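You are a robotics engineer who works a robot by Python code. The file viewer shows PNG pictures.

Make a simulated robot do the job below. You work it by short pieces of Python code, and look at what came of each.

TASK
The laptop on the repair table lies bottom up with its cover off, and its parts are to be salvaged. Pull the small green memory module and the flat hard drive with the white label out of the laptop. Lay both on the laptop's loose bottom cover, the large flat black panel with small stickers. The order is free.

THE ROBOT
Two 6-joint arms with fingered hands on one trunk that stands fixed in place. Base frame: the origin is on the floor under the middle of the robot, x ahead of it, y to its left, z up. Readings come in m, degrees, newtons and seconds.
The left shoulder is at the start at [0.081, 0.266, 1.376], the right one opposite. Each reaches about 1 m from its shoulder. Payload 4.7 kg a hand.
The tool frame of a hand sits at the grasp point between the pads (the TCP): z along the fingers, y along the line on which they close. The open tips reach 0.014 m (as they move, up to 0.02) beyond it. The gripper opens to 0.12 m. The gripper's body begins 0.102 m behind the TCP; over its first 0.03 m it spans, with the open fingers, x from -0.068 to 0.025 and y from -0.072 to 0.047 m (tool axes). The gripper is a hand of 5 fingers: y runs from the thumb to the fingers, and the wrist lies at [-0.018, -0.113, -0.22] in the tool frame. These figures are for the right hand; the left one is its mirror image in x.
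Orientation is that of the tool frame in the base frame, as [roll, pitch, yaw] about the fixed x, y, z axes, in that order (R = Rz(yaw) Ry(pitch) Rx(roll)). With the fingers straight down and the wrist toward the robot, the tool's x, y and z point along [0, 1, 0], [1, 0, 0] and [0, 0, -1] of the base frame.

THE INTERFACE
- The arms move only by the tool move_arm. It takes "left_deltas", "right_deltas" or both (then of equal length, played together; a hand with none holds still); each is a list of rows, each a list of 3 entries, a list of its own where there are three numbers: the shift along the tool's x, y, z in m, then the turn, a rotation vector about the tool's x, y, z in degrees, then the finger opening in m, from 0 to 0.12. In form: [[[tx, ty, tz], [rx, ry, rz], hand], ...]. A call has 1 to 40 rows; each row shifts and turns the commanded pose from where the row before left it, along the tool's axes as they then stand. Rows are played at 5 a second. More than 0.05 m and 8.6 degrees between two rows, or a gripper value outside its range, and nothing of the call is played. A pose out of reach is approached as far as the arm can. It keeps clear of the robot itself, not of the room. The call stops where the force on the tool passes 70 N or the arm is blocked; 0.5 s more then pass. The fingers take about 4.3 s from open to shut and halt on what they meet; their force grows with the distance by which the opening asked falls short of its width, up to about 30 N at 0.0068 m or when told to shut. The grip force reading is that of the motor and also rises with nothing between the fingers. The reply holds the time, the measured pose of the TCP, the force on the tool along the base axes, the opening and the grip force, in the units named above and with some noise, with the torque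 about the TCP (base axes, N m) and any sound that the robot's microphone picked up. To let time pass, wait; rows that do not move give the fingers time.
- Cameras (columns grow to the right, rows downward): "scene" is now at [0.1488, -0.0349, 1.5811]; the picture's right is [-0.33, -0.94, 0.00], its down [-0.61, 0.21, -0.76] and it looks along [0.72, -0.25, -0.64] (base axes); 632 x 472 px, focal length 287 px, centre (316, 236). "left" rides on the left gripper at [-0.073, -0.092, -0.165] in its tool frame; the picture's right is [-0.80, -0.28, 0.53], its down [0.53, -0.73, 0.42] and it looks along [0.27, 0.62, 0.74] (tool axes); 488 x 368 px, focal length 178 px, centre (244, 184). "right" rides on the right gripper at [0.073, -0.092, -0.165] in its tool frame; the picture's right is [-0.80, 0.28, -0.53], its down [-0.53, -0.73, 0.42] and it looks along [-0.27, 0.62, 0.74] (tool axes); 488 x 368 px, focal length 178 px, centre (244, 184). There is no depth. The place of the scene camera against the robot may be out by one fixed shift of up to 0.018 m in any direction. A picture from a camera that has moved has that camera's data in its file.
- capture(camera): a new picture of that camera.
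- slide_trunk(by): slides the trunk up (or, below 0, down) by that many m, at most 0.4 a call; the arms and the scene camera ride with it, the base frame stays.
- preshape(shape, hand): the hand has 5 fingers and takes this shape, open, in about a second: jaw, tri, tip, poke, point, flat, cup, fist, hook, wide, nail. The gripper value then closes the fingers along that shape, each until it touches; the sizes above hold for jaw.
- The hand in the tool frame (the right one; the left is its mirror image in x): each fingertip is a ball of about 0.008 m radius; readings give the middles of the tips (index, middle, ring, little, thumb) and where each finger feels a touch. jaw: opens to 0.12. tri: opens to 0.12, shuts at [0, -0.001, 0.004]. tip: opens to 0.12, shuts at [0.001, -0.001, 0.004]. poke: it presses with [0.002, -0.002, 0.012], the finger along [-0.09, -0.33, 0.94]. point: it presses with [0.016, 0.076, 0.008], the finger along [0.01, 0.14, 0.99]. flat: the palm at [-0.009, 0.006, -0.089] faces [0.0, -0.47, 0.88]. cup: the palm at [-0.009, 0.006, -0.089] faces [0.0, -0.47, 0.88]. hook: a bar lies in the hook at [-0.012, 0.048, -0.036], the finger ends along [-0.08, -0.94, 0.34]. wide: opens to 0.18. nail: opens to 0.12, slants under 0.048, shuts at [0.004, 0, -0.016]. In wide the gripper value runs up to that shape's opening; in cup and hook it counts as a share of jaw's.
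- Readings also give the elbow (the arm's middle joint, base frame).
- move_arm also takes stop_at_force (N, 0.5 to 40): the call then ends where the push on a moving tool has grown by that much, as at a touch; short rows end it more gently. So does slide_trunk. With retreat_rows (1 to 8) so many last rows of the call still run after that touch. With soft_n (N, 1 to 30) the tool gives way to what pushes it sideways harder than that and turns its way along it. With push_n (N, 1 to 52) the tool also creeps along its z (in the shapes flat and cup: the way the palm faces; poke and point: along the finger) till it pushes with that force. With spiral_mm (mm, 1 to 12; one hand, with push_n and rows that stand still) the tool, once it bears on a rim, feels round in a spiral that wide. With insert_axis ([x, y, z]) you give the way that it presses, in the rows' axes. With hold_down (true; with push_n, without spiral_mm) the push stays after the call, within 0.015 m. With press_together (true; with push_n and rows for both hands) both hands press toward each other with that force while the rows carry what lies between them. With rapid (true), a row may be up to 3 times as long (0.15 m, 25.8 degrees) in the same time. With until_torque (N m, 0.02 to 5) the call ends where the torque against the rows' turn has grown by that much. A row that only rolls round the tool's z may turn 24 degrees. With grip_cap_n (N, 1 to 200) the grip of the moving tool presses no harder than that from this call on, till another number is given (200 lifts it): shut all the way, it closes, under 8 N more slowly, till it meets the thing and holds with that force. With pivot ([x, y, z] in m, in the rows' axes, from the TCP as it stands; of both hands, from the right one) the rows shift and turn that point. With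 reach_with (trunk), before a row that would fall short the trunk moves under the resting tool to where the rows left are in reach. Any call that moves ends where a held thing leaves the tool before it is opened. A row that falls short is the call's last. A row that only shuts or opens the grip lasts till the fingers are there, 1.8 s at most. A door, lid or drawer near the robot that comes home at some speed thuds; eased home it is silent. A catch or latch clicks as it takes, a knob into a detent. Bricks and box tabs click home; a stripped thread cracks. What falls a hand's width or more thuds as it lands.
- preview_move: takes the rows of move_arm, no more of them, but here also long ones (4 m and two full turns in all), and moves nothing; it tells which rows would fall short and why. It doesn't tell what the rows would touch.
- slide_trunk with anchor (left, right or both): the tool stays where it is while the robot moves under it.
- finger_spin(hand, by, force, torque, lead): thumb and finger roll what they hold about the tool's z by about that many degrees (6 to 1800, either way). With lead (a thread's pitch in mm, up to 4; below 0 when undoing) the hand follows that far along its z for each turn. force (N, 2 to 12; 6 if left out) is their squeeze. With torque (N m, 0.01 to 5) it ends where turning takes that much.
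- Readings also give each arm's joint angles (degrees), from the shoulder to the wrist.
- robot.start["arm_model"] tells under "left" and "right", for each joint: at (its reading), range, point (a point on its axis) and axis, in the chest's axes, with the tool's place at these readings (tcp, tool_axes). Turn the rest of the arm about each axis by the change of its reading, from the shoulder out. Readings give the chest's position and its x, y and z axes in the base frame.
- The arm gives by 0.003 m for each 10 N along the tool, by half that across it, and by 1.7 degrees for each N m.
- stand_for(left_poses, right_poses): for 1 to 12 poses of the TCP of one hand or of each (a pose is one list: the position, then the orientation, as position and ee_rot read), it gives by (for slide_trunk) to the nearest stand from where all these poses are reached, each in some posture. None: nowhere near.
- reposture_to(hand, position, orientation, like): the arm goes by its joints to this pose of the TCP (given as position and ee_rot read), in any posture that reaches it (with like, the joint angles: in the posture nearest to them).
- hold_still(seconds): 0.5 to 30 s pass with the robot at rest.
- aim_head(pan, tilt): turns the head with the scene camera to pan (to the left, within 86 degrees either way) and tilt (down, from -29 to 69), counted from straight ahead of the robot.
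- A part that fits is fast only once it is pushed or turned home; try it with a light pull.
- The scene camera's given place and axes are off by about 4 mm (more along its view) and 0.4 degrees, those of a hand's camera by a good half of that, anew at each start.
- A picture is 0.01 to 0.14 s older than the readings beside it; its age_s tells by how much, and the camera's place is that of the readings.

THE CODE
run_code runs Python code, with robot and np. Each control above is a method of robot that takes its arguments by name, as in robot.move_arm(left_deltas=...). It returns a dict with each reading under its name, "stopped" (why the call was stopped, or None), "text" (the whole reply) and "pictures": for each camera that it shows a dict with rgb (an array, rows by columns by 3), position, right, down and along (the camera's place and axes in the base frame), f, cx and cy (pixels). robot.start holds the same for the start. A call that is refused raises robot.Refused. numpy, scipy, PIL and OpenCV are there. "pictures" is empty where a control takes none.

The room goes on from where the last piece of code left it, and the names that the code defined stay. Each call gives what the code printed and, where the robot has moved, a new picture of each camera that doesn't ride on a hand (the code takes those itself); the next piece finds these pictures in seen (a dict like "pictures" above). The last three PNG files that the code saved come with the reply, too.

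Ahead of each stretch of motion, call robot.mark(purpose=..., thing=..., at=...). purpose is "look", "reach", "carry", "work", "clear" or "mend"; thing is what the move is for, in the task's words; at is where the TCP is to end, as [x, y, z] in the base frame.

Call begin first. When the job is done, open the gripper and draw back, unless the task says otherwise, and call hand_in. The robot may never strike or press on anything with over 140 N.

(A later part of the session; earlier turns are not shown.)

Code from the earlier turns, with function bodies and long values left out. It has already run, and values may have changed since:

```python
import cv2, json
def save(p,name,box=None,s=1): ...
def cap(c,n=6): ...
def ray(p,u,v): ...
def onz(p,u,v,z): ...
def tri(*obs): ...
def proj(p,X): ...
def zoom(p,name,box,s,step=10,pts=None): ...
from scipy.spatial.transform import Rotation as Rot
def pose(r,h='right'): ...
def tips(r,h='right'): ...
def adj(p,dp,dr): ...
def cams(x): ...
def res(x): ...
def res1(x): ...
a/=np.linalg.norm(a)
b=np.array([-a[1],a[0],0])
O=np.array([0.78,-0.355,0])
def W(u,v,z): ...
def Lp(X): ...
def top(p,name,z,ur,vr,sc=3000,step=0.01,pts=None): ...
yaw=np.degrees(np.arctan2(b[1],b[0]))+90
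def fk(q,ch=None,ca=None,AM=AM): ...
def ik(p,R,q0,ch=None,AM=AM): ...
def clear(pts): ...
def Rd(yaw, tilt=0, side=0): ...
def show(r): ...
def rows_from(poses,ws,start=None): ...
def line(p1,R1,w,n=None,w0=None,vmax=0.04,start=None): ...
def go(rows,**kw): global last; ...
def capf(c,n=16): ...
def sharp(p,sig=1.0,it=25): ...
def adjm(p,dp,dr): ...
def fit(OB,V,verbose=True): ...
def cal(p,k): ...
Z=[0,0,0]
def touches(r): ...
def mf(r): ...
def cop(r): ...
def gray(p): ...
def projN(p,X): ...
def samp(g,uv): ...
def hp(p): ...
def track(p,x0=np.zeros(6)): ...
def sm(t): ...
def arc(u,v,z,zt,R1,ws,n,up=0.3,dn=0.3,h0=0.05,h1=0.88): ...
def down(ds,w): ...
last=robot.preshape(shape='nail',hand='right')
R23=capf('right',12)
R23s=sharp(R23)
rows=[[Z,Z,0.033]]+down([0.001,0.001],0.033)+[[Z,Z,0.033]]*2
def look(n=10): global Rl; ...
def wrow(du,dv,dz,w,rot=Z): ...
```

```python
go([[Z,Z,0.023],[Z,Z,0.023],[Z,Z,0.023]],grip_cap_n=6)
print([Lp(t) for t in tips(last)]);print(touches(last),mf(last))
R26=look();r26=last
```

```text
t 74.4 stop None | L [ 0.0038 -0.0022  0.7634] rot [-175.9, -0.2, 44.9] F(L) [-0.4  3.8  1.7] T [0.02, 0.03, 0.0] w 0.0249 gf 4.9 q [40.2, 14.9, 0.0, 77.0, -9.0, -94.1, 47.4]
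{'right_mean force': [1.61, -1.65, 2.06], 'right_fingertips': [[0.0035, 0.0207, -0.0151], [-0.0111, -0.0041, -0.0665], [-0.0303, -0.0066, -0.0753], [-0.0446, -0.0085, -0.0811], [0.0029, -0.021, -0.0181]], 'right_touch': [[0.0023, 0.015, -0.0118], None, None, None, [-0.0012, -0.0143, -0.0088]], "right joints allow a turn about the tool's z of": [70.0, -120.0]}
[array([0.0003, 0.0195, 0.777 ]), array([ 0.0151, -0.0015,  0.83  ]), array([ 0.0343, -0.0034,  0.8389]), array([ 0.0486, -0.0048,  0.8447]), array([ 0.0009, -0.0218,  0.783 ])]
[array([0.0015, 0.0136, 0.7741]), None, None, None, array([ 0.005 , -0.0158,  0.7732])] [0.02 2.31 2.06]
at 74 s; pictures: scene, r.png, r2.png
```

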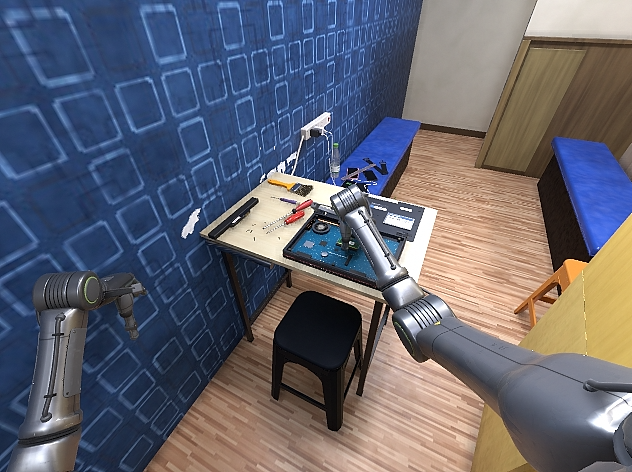

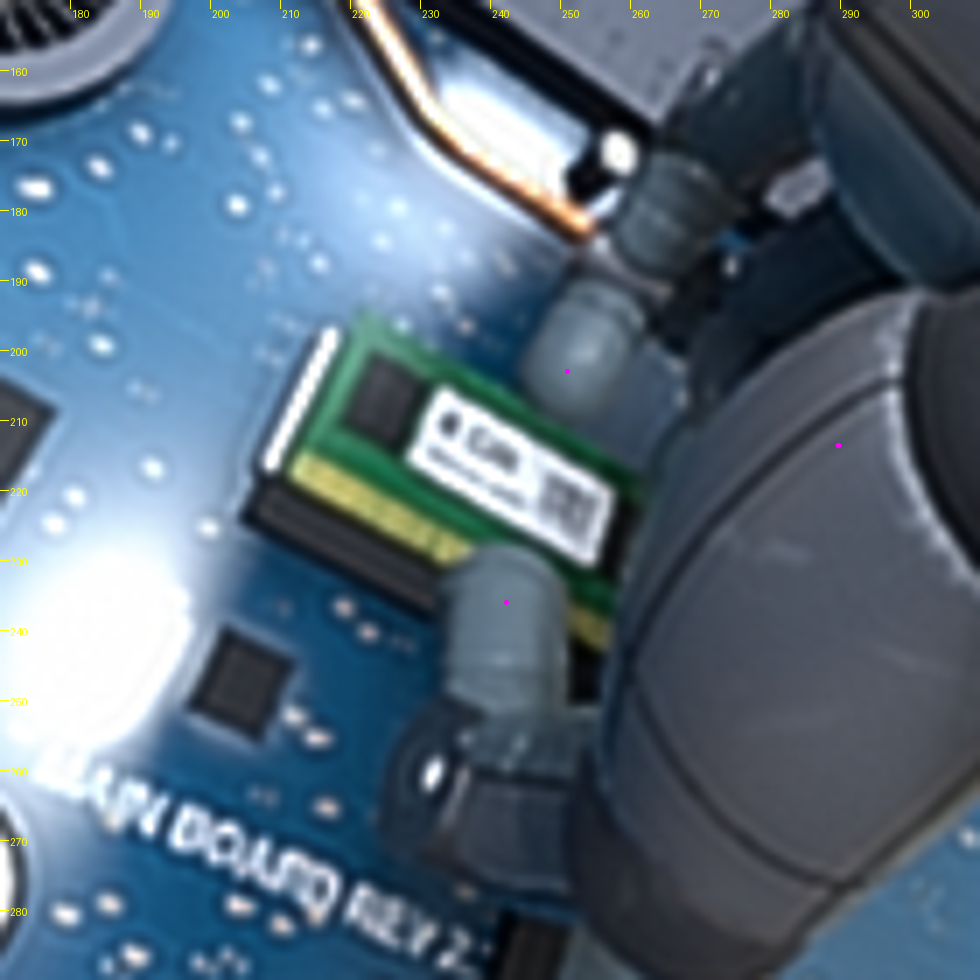

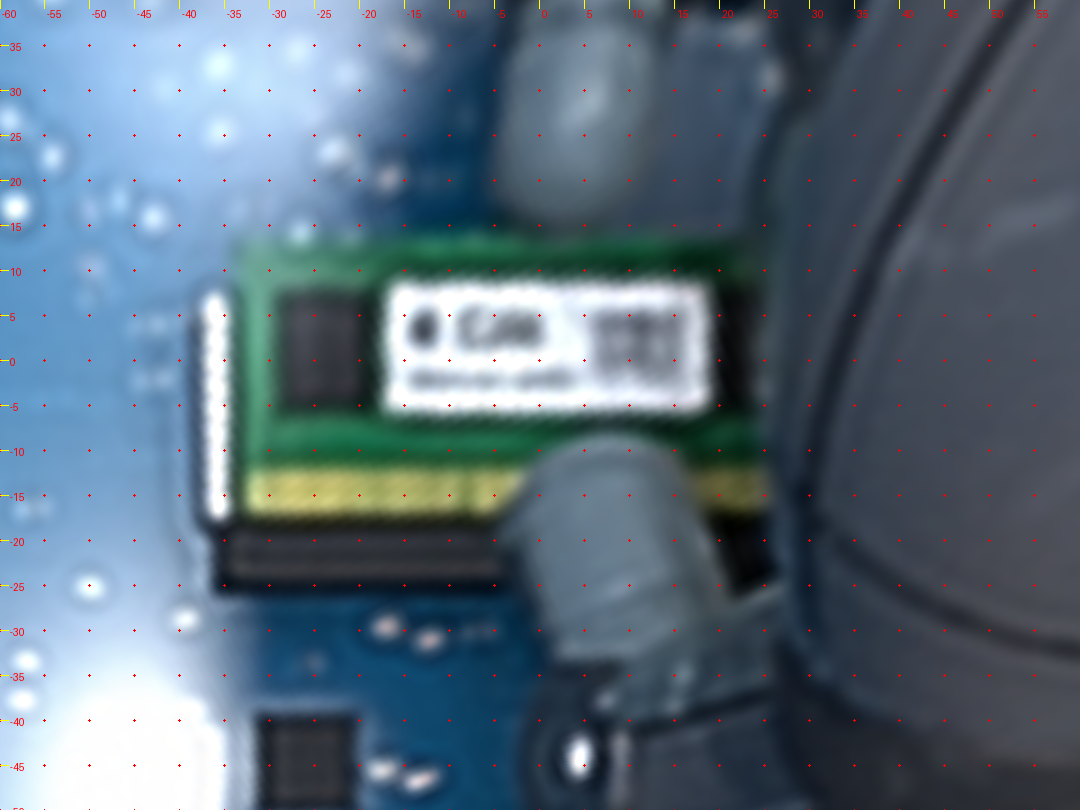

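```python
go([[[0,0.0005,0.0002],[-1,0,0],0.019]]*3+[[Z,Z,0.019]]*2,pivot=[0,-0.0143,-0.0088],grip_cap_n=7)
print([Lp(t) for t in tips(last)]);print(touches(last),mf(last))
R27=look();r27=last
```

```text
t 75.6 stop None | L [ 0.0036 -0.0022  0.7634] rot [-178.5, 0.0, 44.9] F(L) [0.8 1.1 2.9] T [0.14, 0.07, -0.01] w 0.0248 gf 5.2 q [39.4, 13.9, 0.0, 78.1, -11.9, -92.9, 47.3]
{'right_mean force': [0.54, -2.07, 3.01], 'right_fingertips': [[0.0029, 0.0207, -0.014], [-0.0102, -0.0042, -0.0663], [-0.0298, -0.0059, -0.0736], [-0.0446, -0.0085, -0.0811], [0.0029, -0.021, -0.0181]], 'right_touch': [[0.0, 0.016, -0.0091], None, None, None, [-0.0002, -0.0179, -0.0084]], "right joints allow a turn about the tool's z of": [70.0, -130.0]}
[array([0.0007, 0.0189, 0.7769]), array([ 0.0138, -0.0046,  0.8298]), array([ 0.0334, -0.0061,  0.8371]), array([ 0.0482, -0.0085,  0.8447]), array([ 0.0007, -0.0227,  0.782 ])]
[array([0.0036, 0.014 , 0.7721]), None, None, None, array([ 0.0038, -0.0199,  0.7723])] [1.08 1.85 3.01]
at 76 s; pictures: scene, r.png, r2.png
```

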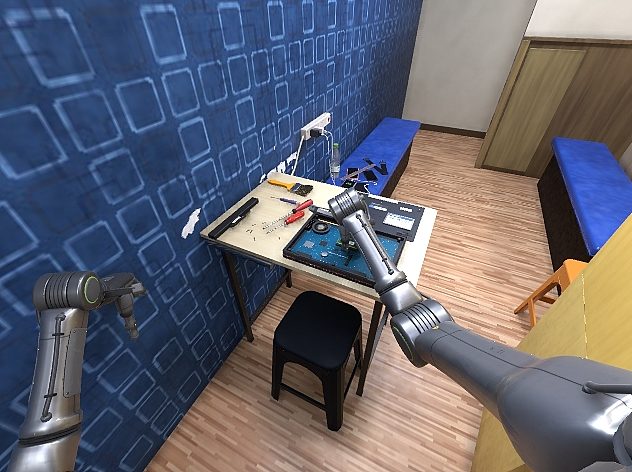

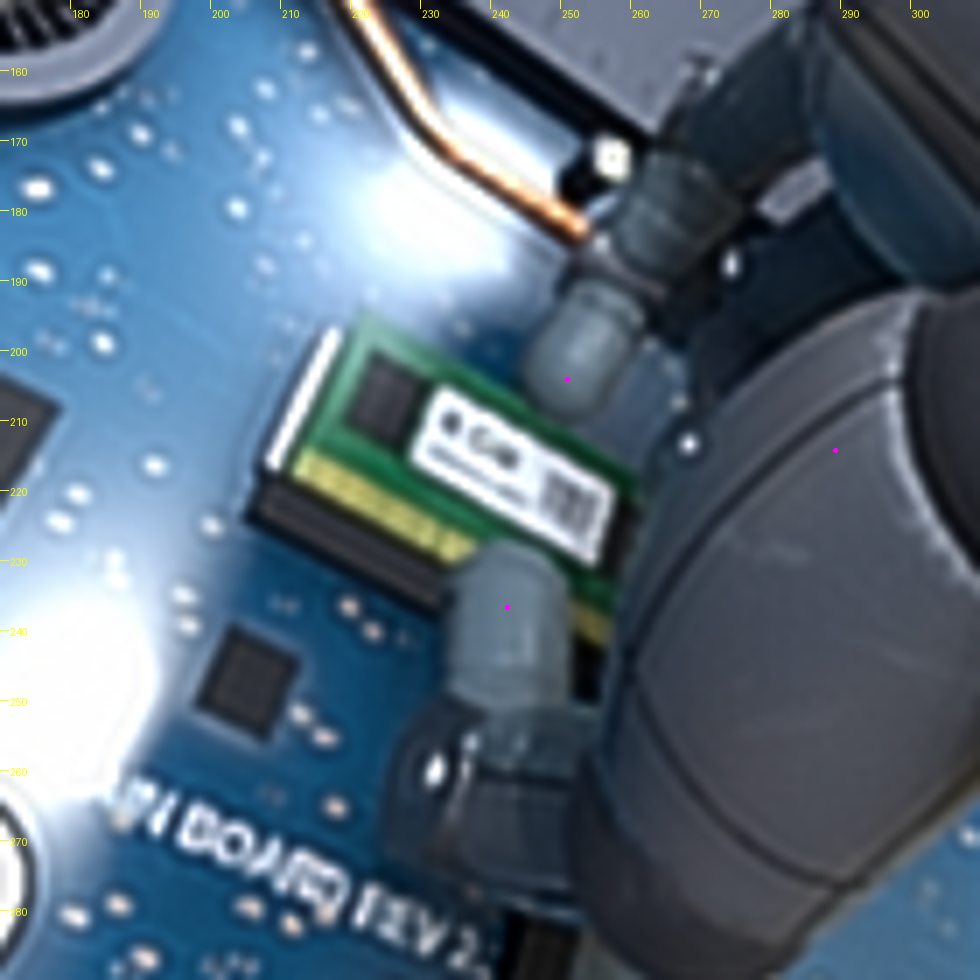

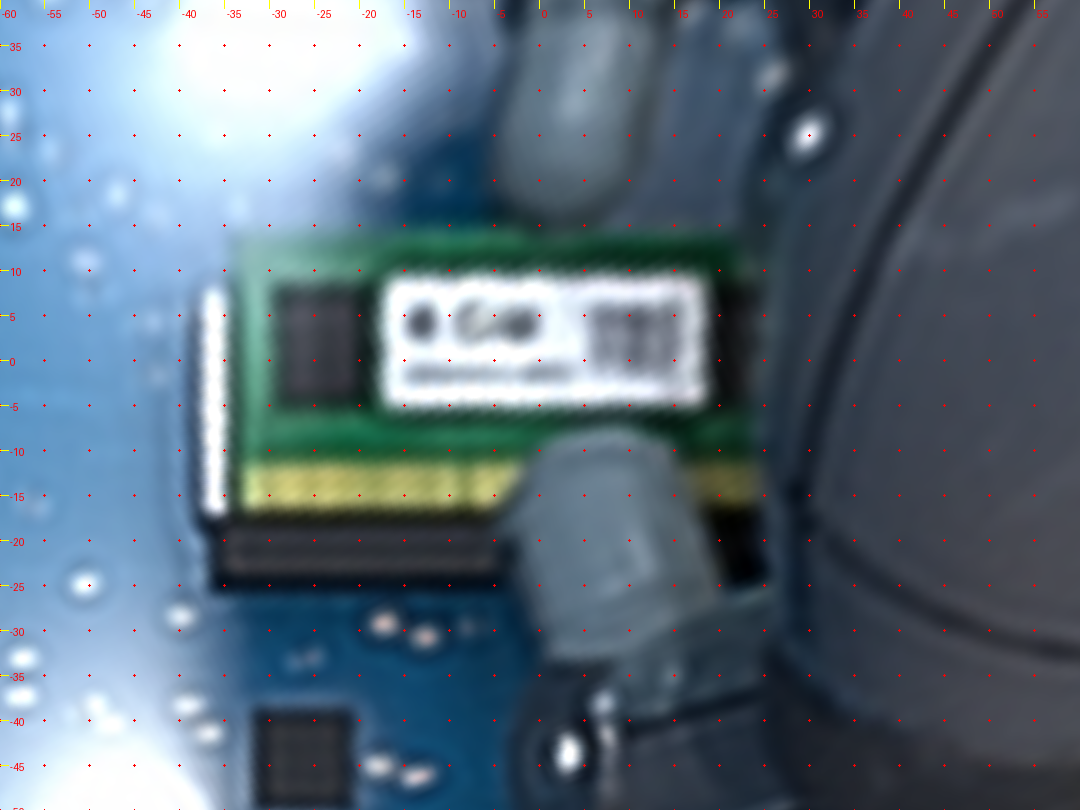

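```python
go([wrow(0.0005,0.001,0,0.014),wrow(0.0003,0.001,0,0.014),[Z,Z,0.014],[Z,Z,0.014]],grip_cap_n=14)
print([Lp(t) for t in tips(last)]);print(touches(last),mf(last),cop(last))
R28=look();r28=last
```

```text
t 76.4 stop None | L [ 0.0038 -0.0018  0.7635] rot [-178.3, -0.2, 44.9] F(L) [ 1.2 -2.   3.4] T [0.09, 0.12, -0.01] w 0.025 gf 5.7 q [39.4, 14.0, 0.0, 78.0, -11.6, -92.8, 47.4]
{'right_mean force': [-2.0, 0.4, 3.64], 'right_fingertips': [[0.0029, 0.0207, -0.014], [-0.0116, -0.0044, -0.0631], [-0.03, -0.0073, -0.072], [-0.0434, -0.0084, -0.0791], [0.0029, -0.021, -0.0181]], 'right_touch': [[0.0, 0.0162, -0.0083], None, None, None, [-0.0005, -0.0172, -0.0097]], "right joints allow a turn about the tool's z of": [70.0, -130.0]}
[array([0.0009, 0.0193, 0.7769]), array([ 0.0156, -0.0043,  0.8267]), array([ 0.034 , -0.0069,  0.8356]), array([ 0.0474, -0.0078,  0.8427]), array([ 0.0009, -0.0222,  0.7822])]
[array([0.0038, 0.0147, 0.7713]), None, None, None, array([ 0.0043, -0.0187,  0.7737])] [ 1.14 -1.69  3.64] [ 0.006 -0.044]
at 76 s; pictures: scene, r.png, r2.png
```

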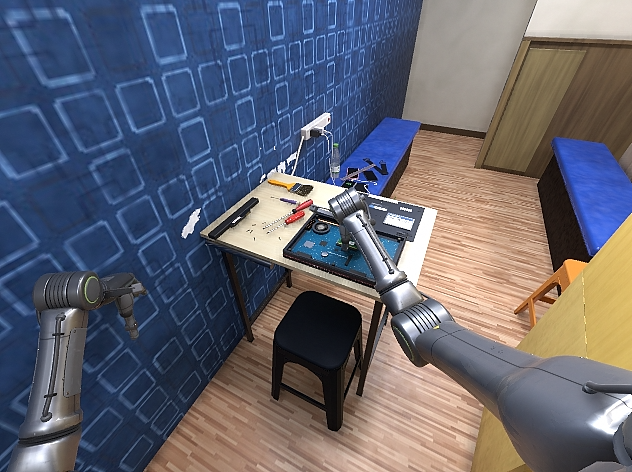

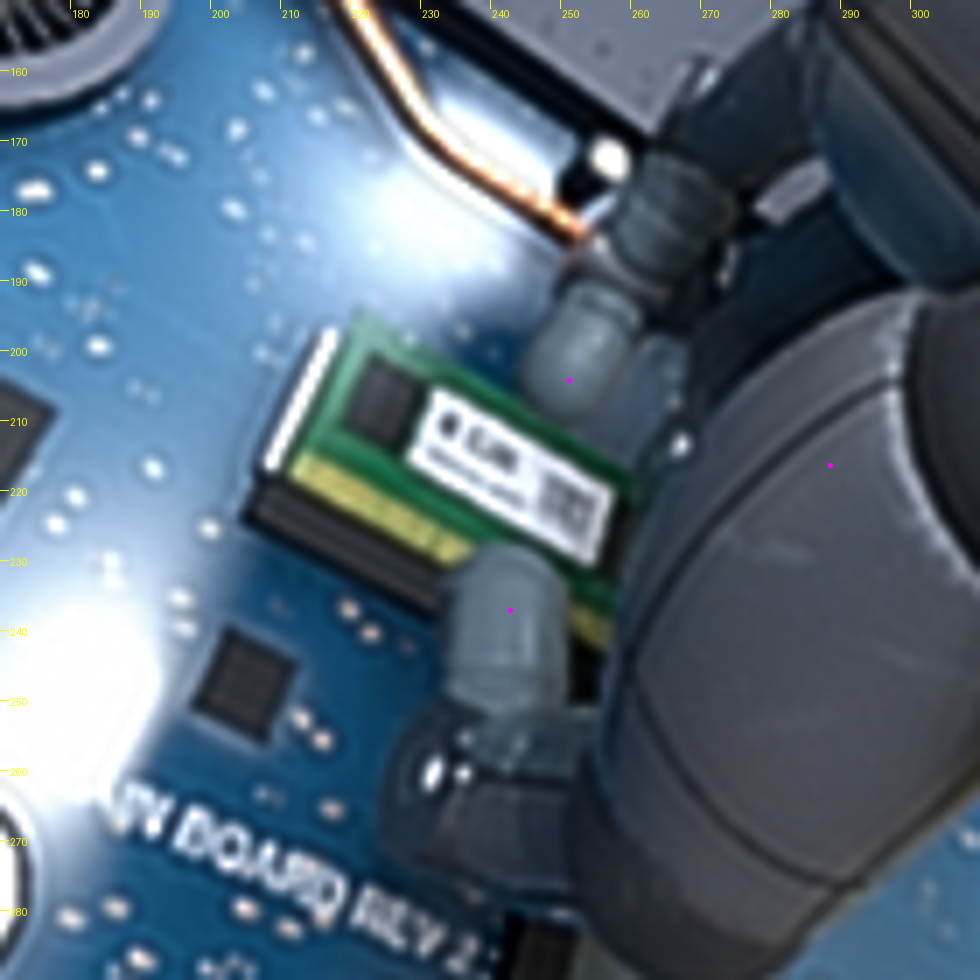

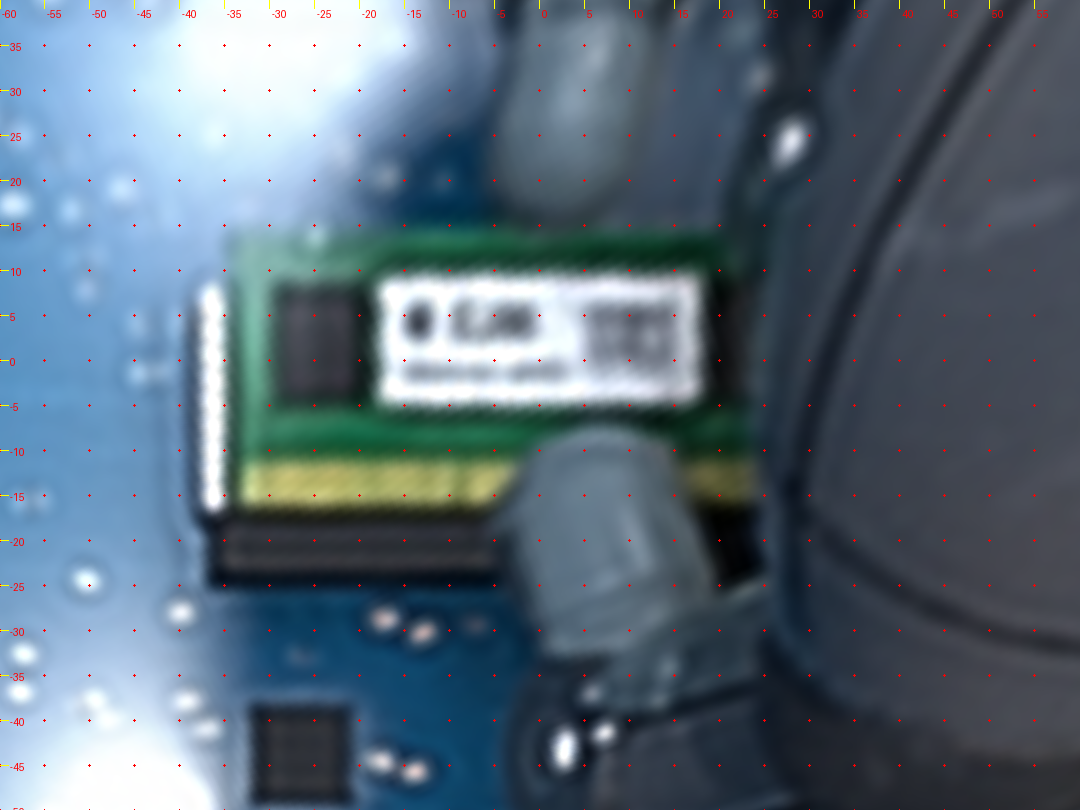

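```python
robot.mark(purpose='work',thing='memory module',at=list(map(float,W(0.004,-0.002,0.768))))
w=0.014
go([wrow(0.0005,-0.0005,0.0015,w),wrow(0,0,0.001,w),wrow(0,0,0.001,w),[Z,Z,w],[Z,Z,w]])
print([Lp(t) for t in tips(last)]);print(touches(last),mf(last))
R29=look();r29=last
```

```text
t 78.1 stop None | L [ 0.0041 -0.0011  0.7662] rot [-178.6, -0.1, 44.8] F(L) [-0.1 -0.4  0.6] T [0.0, 0.0, -0.02] w 0.0233 gf 11.7 q [39.3, 14.1, 0.0, 78.5, -11.9, -93.1, 47.3]
{'right_mean force': [0.19, -0.44, 0.62], 'right_fingertips': [[0.0031, 0.0186, -0.0146], [-0.0113, -0.0032, -0.0648], [-0.0295, -0.0066, -0.074], [-0.0437, -0.0085, -0.0808], [0.0031, -0.0218, -0.0164]], 'right_touch': [[0.0021, 0.0139, -0.0109], None, None, None, [-0.0022, -0.0157, -0.0072]], "right joints allow a turn about the tool's z of": [70.0, -130.0], 'heard': 'pop'}
[array([0.001 , 0.0178, 0.7803]), array([ 0.0155, -0.0027,  0.831 ]), array([ 0.0337, -0.0059,  0.8403]), array([ 0.0479, -0.0077,  0.8471]), array([ 0.001 , -0.0225,  0.7831])]
[array([0.002 , 0.013 , 0.7768]), None, None, None, array([ 0.0063, -0.0166,  0.7738])] [0.18 0.45 0.62]
at 78 s; pictures: scene, r.png, r2.png
```

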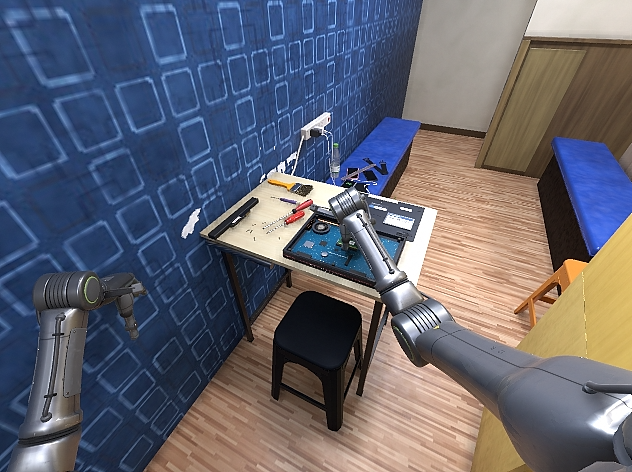

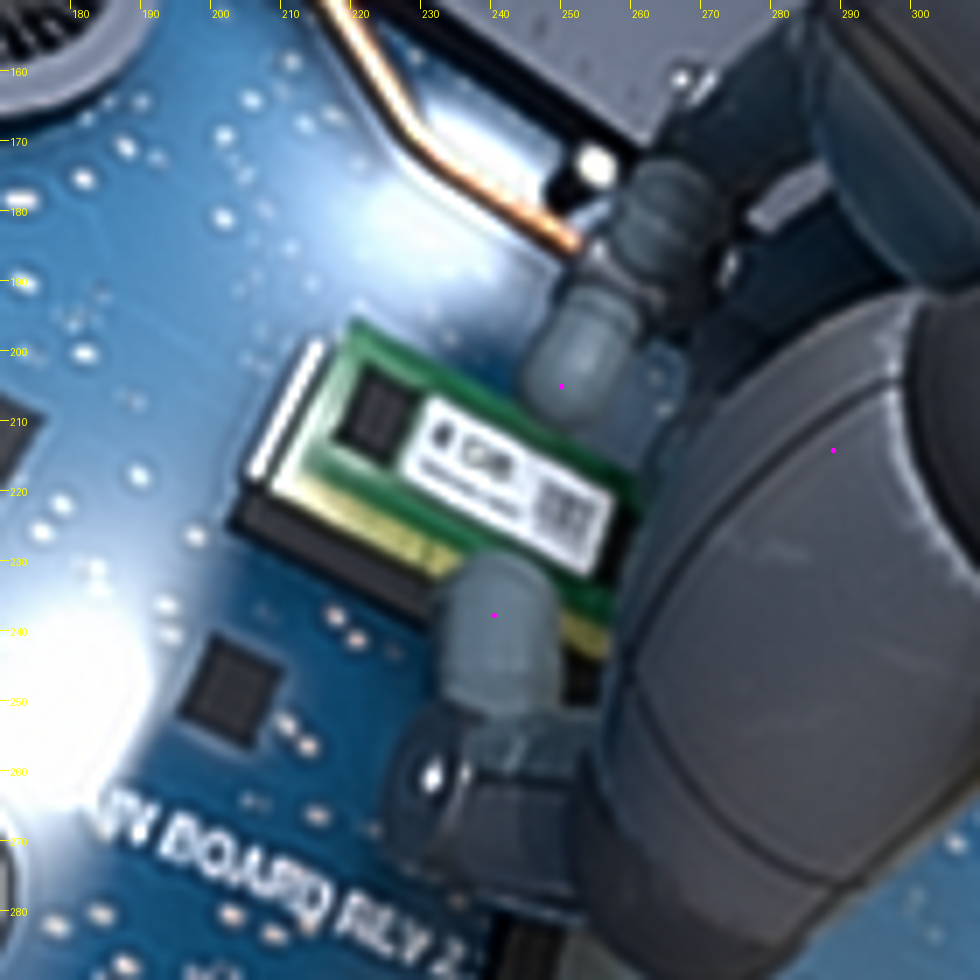

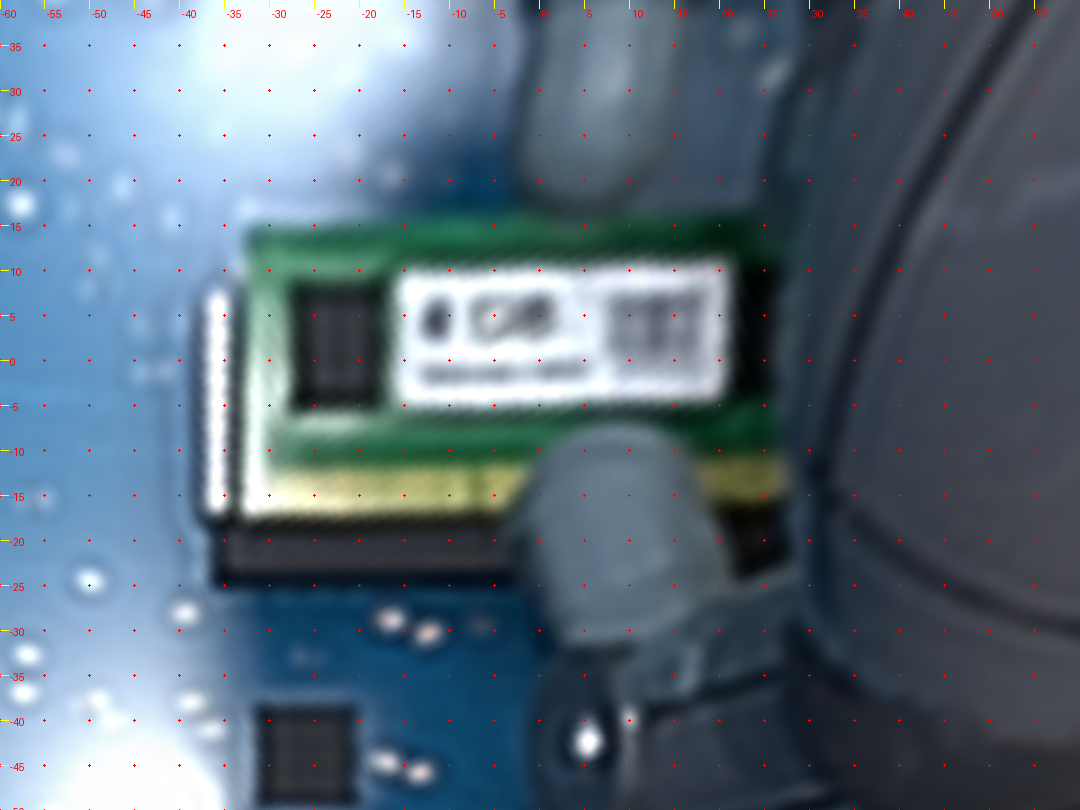

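```python
robot.mark(purpose='carry',thing='memory module',at=list(map(float,W(0.013,0.165,0.748))))
go([wrow(0,0.0005,0.002,w),wrow(0,0.0005,0.003,w),wrow(0,0.001,0.004,w),wrow(0,0.001,0.003,w)])
print([Lp(t) for t in tips(last)]);print(touches(last),mf(last))
R30=look();r30=last
ref=cal(R28,'R')
gu,gv=np.meshgrid(np.arange(-0.032,0.018,0.0005),np.arange(-0.0155,0.012,0.0005))
m=~((gu>-0.006)&(gv<-0.006))
GP=O+gu[m].reshape(-1,1)*a+gv[m].reshape(-1,1)*b+[0,0,0.7712]
T0=samp(hp(ref),projN(ref,GP));cen=W(0,-0.001,0.7712)
print(track(R29),track(R30))
```

```text
t 79.4 stop None | L [0.0028 0.0021 0.778 ] rot [-178.5, -0.1, 44.9] F(L) [1. 0. 0.] T [0.0, -0.03, 0.01] w 0.0223 gf 14.1 q [40.1, 14.6, 0.0, 79.0, -11.3, -94.2, 47.0]
{'right_fingertips': [[0.0031, 0.0186, -0.0146], [-0.0108, -0.0027, -0.0691], [-0.0292, -0.0048, -0.0771], [-0.0445, -0.0067, -0.0836], [0.0024, -0.0218, -0.016]], 'right_touch': [[0.0024, 0.014, -0.0104], None, None, None, [-0.0018, -0.016, -0.0071]], "right joints allow a turn about the tool's z of": [70.0, -130.0]}
[array([-0.0003,  0.0211,  0.7921]), array([0.0137, 0.0012, 0.8471]), array([ 0.0322, -0.0006,  0.8551]), array([ 0.0475, -0.0023,  0.8617]), array([ 0.0005, -0.0192,  0.7946])]
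[array([0.0004, 0.0164, 0.788 ]), None, None, None, array([ 0.0046, -0.0137,  0.7855])] [0.99 0.   0.  ]
(array([-0.2 , -1.86, -0.19,  5.48,  1.1 ,  2.06]), np.float64(255.0)) (array([-0.18, -1.78, -1.67,  6.03, -7.95,  0.3 ]), np.float64(323.6))
at 79 s; pictures: scene, r.png, r2.png
```

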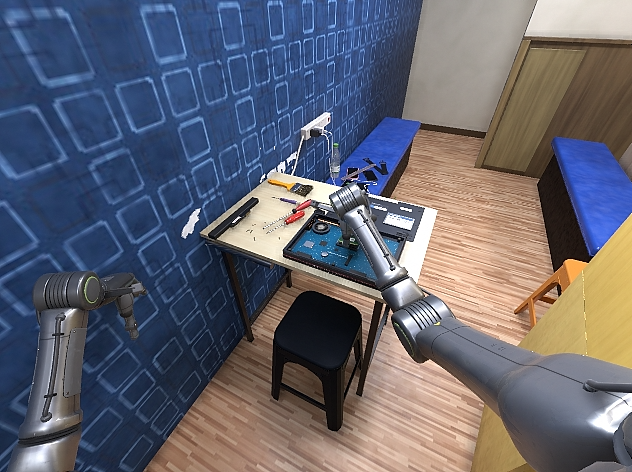

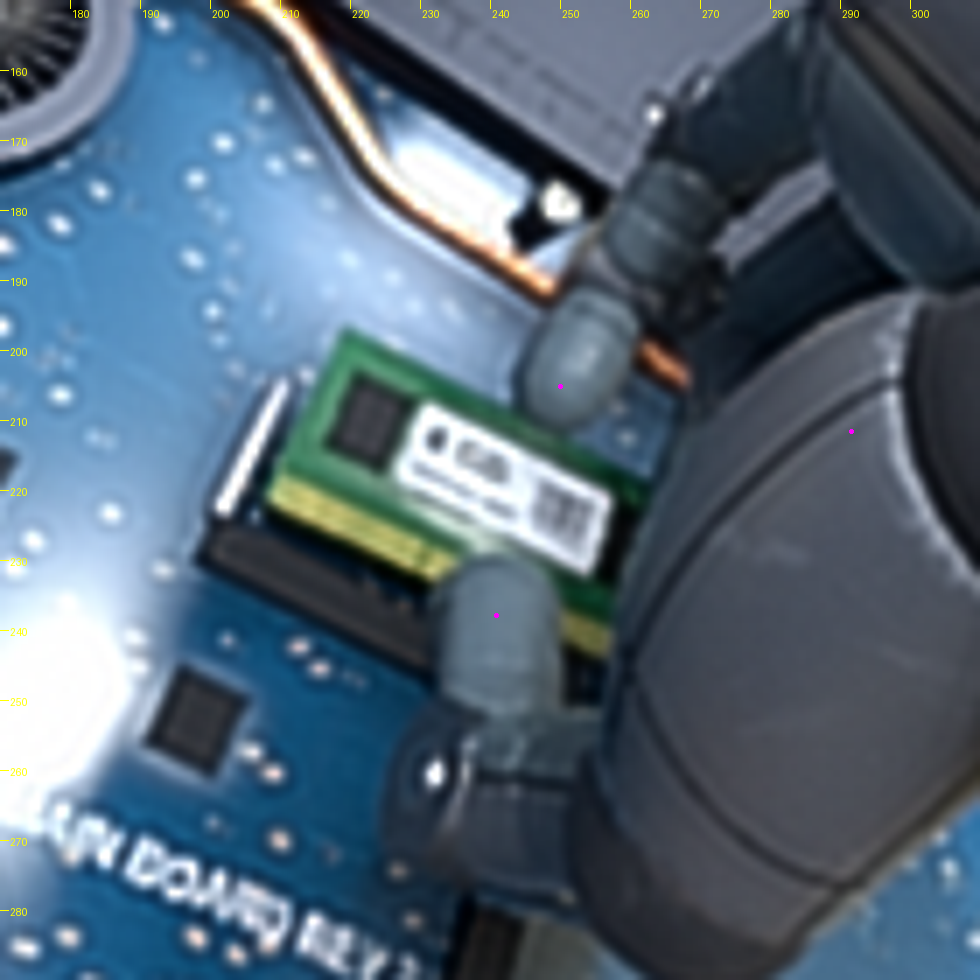

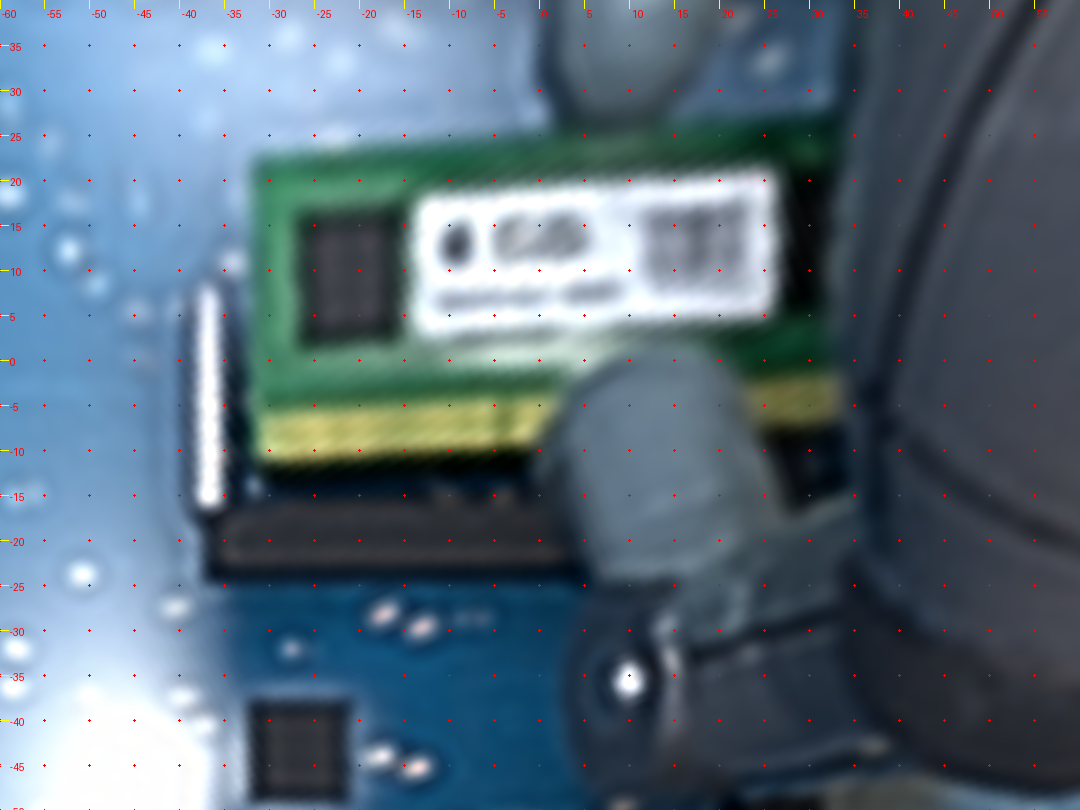

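```python
last=robot.hold_still(seconds=0.6);show(last)
R31=capf('right',10);x30=track(R30)[0];print(track(R31,x30),track(R30,x30))
```

```text
t 80.0 stop None | L [0.0028 0.0021 0.7782] rot [-178.6, -0.1, 44.8] F(L) [ 0.6 -0.2 -0.5] T [0.0, 0.02, -0.01] w 0.0223 gf 14.0 q [40.1, 14.6, 0.0, 79.0, -11.3, -94.3, 47.0]
{'right_mean force': [-0.38, -0.12, 0.0], 'right_fingertips': [[0.0031, 0.0186, -0.0146], [-0.0118, -0.003, -0.0695], [-0.0289, -0.0053, -0.0779], [-0.0448, -0.0066, -0.0838], [0.0024, -0.0218, -0.016]], 'right_touch': [[0.002, 0.0139, -0.0092], None, None, None, [-0.0026, -0.0162, -0.0069]]}
(array([-0.1 , -1.64, -1.94,  6.35, -8.23,  0.18]), np.float64(337.8)) (array([-0.23, -1.84, -1.55,  5.94, -7.86,  0.32]), np.float64(323.6))
at 80 s; pictures: scene
```

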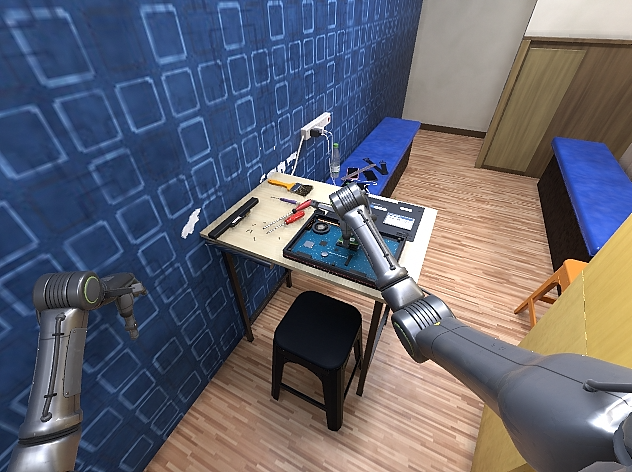

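```python
g0=gray(R30);g1=gray(R31)
for (u,v) in [(218,204),(212,219),(232,216),(251,224)]:
    pt=np.array([[[u,v]]],np.float32);n,_,_=cv2.calcOpticalFlowPyrLK(g0.astype(np.uint8),g1.astype(np.uint8),pt,None,winSize=(11,11),maxLevel=0);print(n-pt)
p,R=pose(last);ch=np.array(last['chest position']);q=last['right_joint angles']
for dy in [0,10,20]:
    Rt=Rot.from_euler('z',dy,degrees=True).as_matrix()@Rot.from_rotvec(b*np.radians(6.5)).as_matrix()@R
    for z,dz in [(0.80,0),(0.745,0),(0.745,-0.045)]:
        qq,e=ik(W(0.015,0.178,z),Rt,q,ch+[0,0,dz]);print(dy,z,dz,qq.round(0),round(e,1))
```

```text
[[[-0.0348 -0.0754]]]
[[[-0.0471 -0.0279]]]
[[[ 0.0336 -0.0061]]]
[[[-0.0089 -0.001 ]]]
0 0.8 0 [ 58.  27.   0.  34.   4. -64.  44.] 0.0
0 0.745 0 [ 61.  26.   0.  20.   2. -52.  44.] 0.0
0 0.745 -0.045 [ 58.  27.   0.  33.   4. -62.  44.] 0.0
10 0.8 0 [ 57.  29.   0.  35.  12. -61.  31.] 0.0
10 0.745 0 [ 59.  27.   0.  21.  11. -49.  30.] 0.0
10 0.745 -0.045 [ 57.  29.   0.  33.  11. -59.  31.] 0.0
20 0.8 0 [ 58.  30.   0.  33.  20. -58.  18.] 0.0
20 0.745 0 [ 61.  29.   0.  15.  21. -45.  13.] 0.0
20 0.745 -0.045 [ 58.  30.   0.  31.  20. -57.  18.] 0.0
at 80 s; pictures: none, as the robot has not moved
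```

```python
Rt=Rot.from_rotvec(b*np.radians(6.5)).as_matrix()@R
robot.mark(purpose='carry',thing='memory module',at=list(map(float,W(0.015,0.178,0.747))))
rows=arc(0.015,0.178,0.759,0.796,Rt,w,18,up=0.25,dn=0.33,h0=0.04,h1=0.82)
pv=robot.preview_move(right_deltas=rows+[[list(map(float,Rt.T@[0,0,-0.016])),Z,w]])['text'];print(pv)
assert 'every row' in pv
go(rows)
print(touches(last),mf(last))
R32=capf('right',8);print(track(R32,x30))
save(sharp(R32),'r.png',None,2)
top(cal(sharp(R32),'R'),'r2.png',0.752,(-0.17,0.24),(0.04,0.37),2500,0.02);
```

```text
every row is in reach
right fingertips at the last pose, as now bent (base frame): [[0.909, -0.505, 0.758], [0.88, -0.504, 0.811], [0.864, -0.517, 0.817], [0.853, -0.526, 0.821], [0.879, -0.476, 0.759]]
t 84.8 stop None | L [0.0149 0.1777 0.7588] rot [-178.6, -6.4, 45.0] F(L) [-0.8 -0.1  0.4] T [0.0, 0.01, 0.0] w 0.0214 gf 13.9 q [57.4, 26.2, 0.0, 30.0, 3.0, -58.5, 44.4]
{'right_fingertips': [[0.0028, 0.02, -0.013], [-0.0118, -0.003, -0.0695], [-0.0289, -0.0053, -0.0779], [-0.0448, -0.0066, -0.0838], [0.0032, -0.0217, -0.0158]], 'right_touch': [[0.0014, 0.0153, -0.0085], None, None, None, [-0.0017, -0.0149, -0.0067]], "right joints allow a turn about the tool's z of": [10.0, -40.0]}
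[array([0.0144, 0.1932, 0.767 ]), None, None, None, array([0.0174, 0.163 , 0.7656])] [-0.85 -0.14  0.4 ]
(array([-0.12, -0.91, -1.8 ,  1.91, -6.29,  1.75]), np.float64(228.5))
at 85 s; pictures: scene, r.png, r2.png
```

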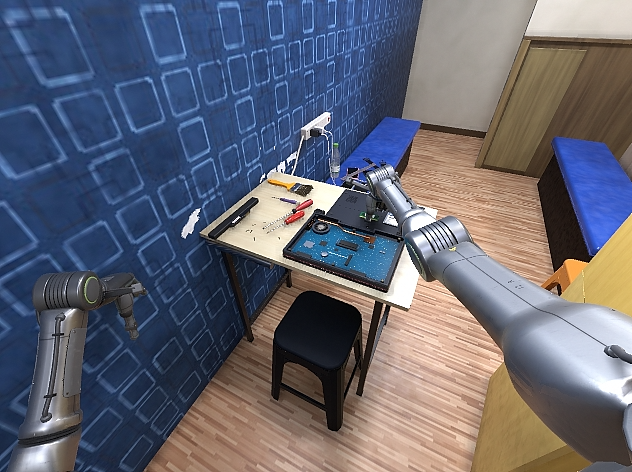

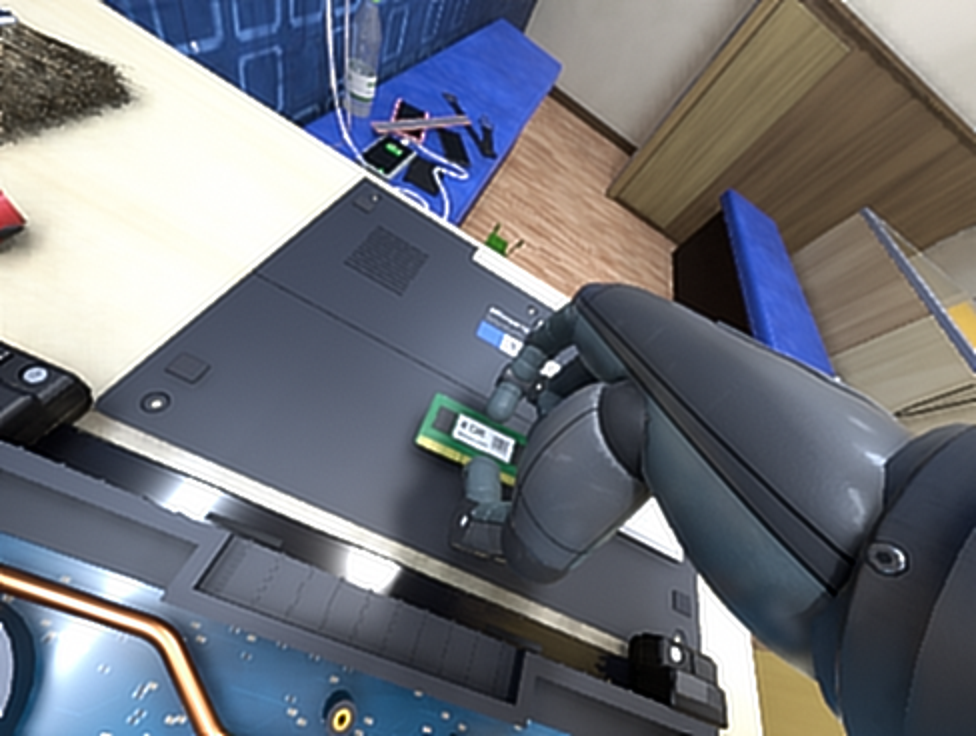

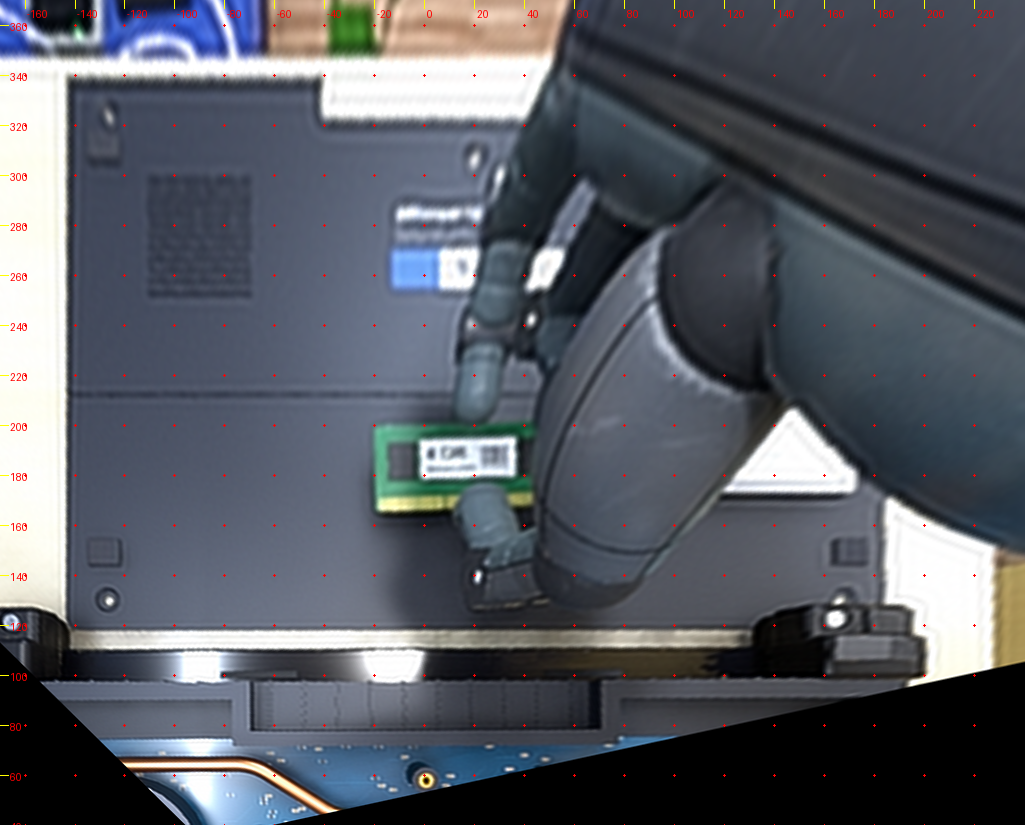

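```python
go(down([0.003,0.003,0.002]+[0.001]*9,w),stop_at_force=2)
print(touches(last),mf(last))
R33=capf('right',8);print(track(R33,x30))
top(cal(sharp(R33),'R'),'r2.png',0.752,(-0.1,0.14),(0.08,0.28),4000,0.02);
```

```text
t 87.1 stop stopped in row 9 (right hand): the force on the tool changed by as much as was asked; the commanded pose now lies on the row's line, as far along as the tool got | L [0.0147 0.1781 0.7482] rot [-178.5, -6.5, 44.9] F(L) [-0.1  0.6  0.7] T [0.06, 0.01, -0.01] w 0.0215 gf 14.0 q [58.2, 25.9, 0.0, 26.4, 2.8, -55.7, 44.4]
{'right_fingertips': [[0.0028, 0.02, -0.013], [-0.0118, -0.003, -0.0695], [-0.0289, -0.0053, -0.0779], [-0.0448, -0.0066, -0.0838], [0.0041, -0.0213, -0.017]], 'right_touch': [[0.0007, 0.0148, -0.0082], None, None, None, [-0.0015, -0.0153, -0.0077]], "right joints allow a turn about the tool's z of": [10.0, -40.0], 'stopped in row 9 (right hand)': "the force on the tool changed by as much as was asked; the commanded pose now lies on the row's line, as far along as the tool got"}
[array([0.0149, 0.1931, 0.756 ]), None, None, None, array([0.0171, 0.163 , 0.7561])] [-0.07  0.64  0.7 ]
(array([-0.1 ,  0.61, -3.64,  1.21, -8.84, -1.78]), np.float64(238.4))
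at 87 s; pictures: scene, r2.png
```

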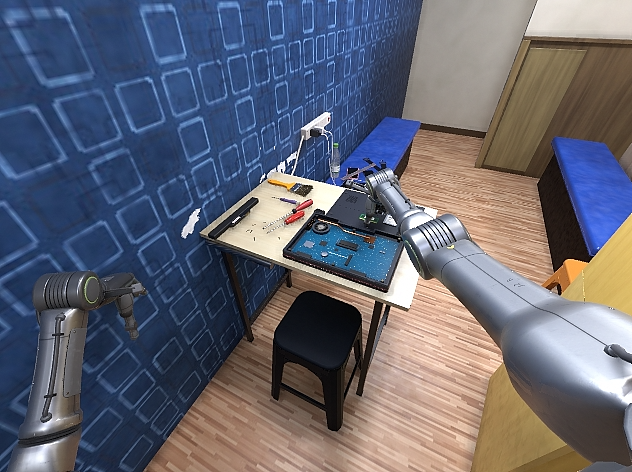

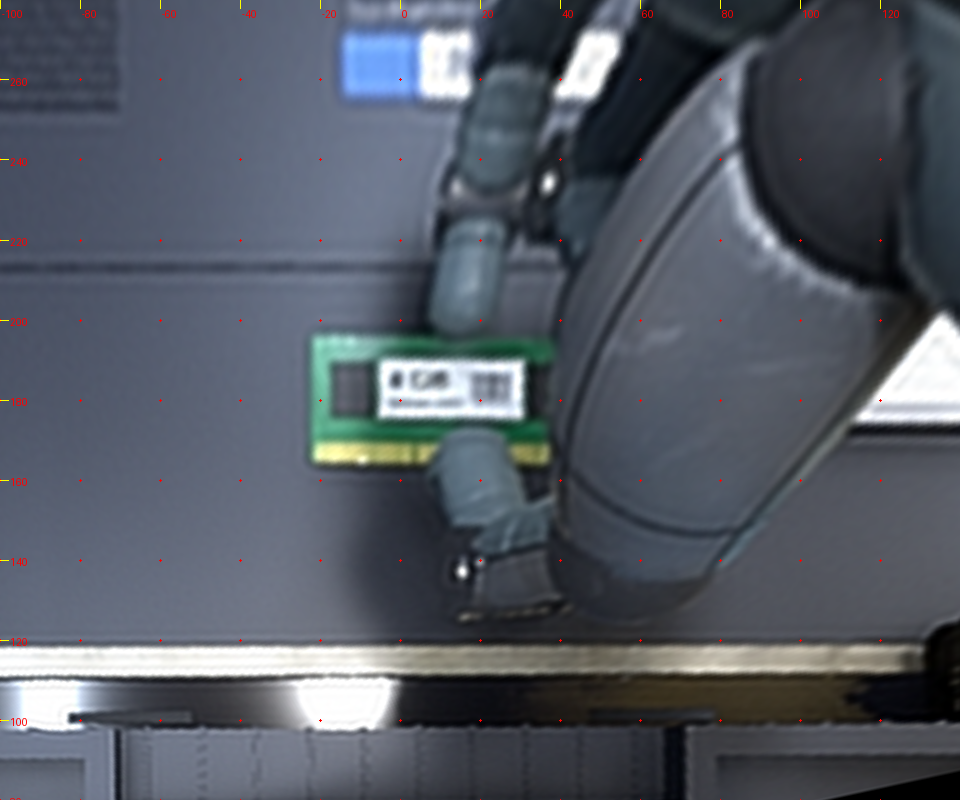

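```python
robot.mark(purpose='clear',thing='memory module',at=list(map(float,W(0.015,0.178,0.80))))
go(down([-0.0007],0.041)+[[Z,Z,0.041]]*4+down([-0.003,-0.008,-0.016,-0.022],0.041))
R34=capf('right',8)
top(cal(sharp(R34),'R'),'r2.png',0.752,(-0.1,0.14),(0.08,0.28),4000,0.02);
p0,R0m=pose(last);ch=np.array(last['chest position']);q=last['right_joint angles']
p1=W(0.24,-0.03,0.90);Rf=Rd(yaw+15,20)
for s in np.linspace(0,1,6):
    R=R0m@Rot.from_rotvec(Rot.from_matrix(R0m.T@Rf).as_rotvec()*s).as_matrix()
    q,e=ik(p0+(p1-p0)*s,R,q,ch);pts=fk(q,ch)[2]
    print(round(s,1),q.round(0),round(e,1),Lp(pts[3]),clear(pts))
```

```text
t 91.3 stop None | L [0.0148 0.178  0.7972] rot [-178.6, -6.5, 44.9] F(L) [-0.7 -0.  -0.7] T [-0.01, 0.05, 0.01] w 0.0413 gf 0.0 q [57.1, 27.4, 0.0, 37.1, 3.9, -65.3, 43.9]
{'right_fingertips': [[0.0021, 0.0292, -0.0153], [-0.0112, -0.0039, -0.0562], [-0.0298, -0.0095, -0.0662], [-0.0432, -0.0096, -0.0719], [0.0016, -0.0299, -0.0174]], "right joints allow a turn about the tool's z of": [10.0, -50.0]}
0.0 [ 58.  27.   0.  34.   4. -63.  44.] 0.0 [ 0.2487 -0.1963  1.0195] [0.3177 0.3913]
0.2 [ 44.  29.   0.  66.   4. -78.  43.] 0.0 [ 0.3235 -0.2137  0.9391] [0.2849 0.3158]
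0.4 [ 35.  32.   0.  86.   5. -85.  43.] 0.0 [ 0.3839 -0.2297  0.9017] [0.2458 0.2547]
0.6 [ 27.  35.   0. 102.   7. -89.  44.] 0.0 [ 0.4433 -0.2436  0.883 ] [0.1945 0.1946]
0.8 [ 19.  40.   0. 116.   8. -92.  45.] 0.0 [ 0.5062 -0.2554  0.8802] [0.1312 0.1312]
1.0 [ 12.  47.   0. 129.  10. -93.  50.] 0.0 [ 0.5756 -0.2655  0.896 ] [0.0615 0.0615]
at 91 s; pictures: scene, r2.png
```

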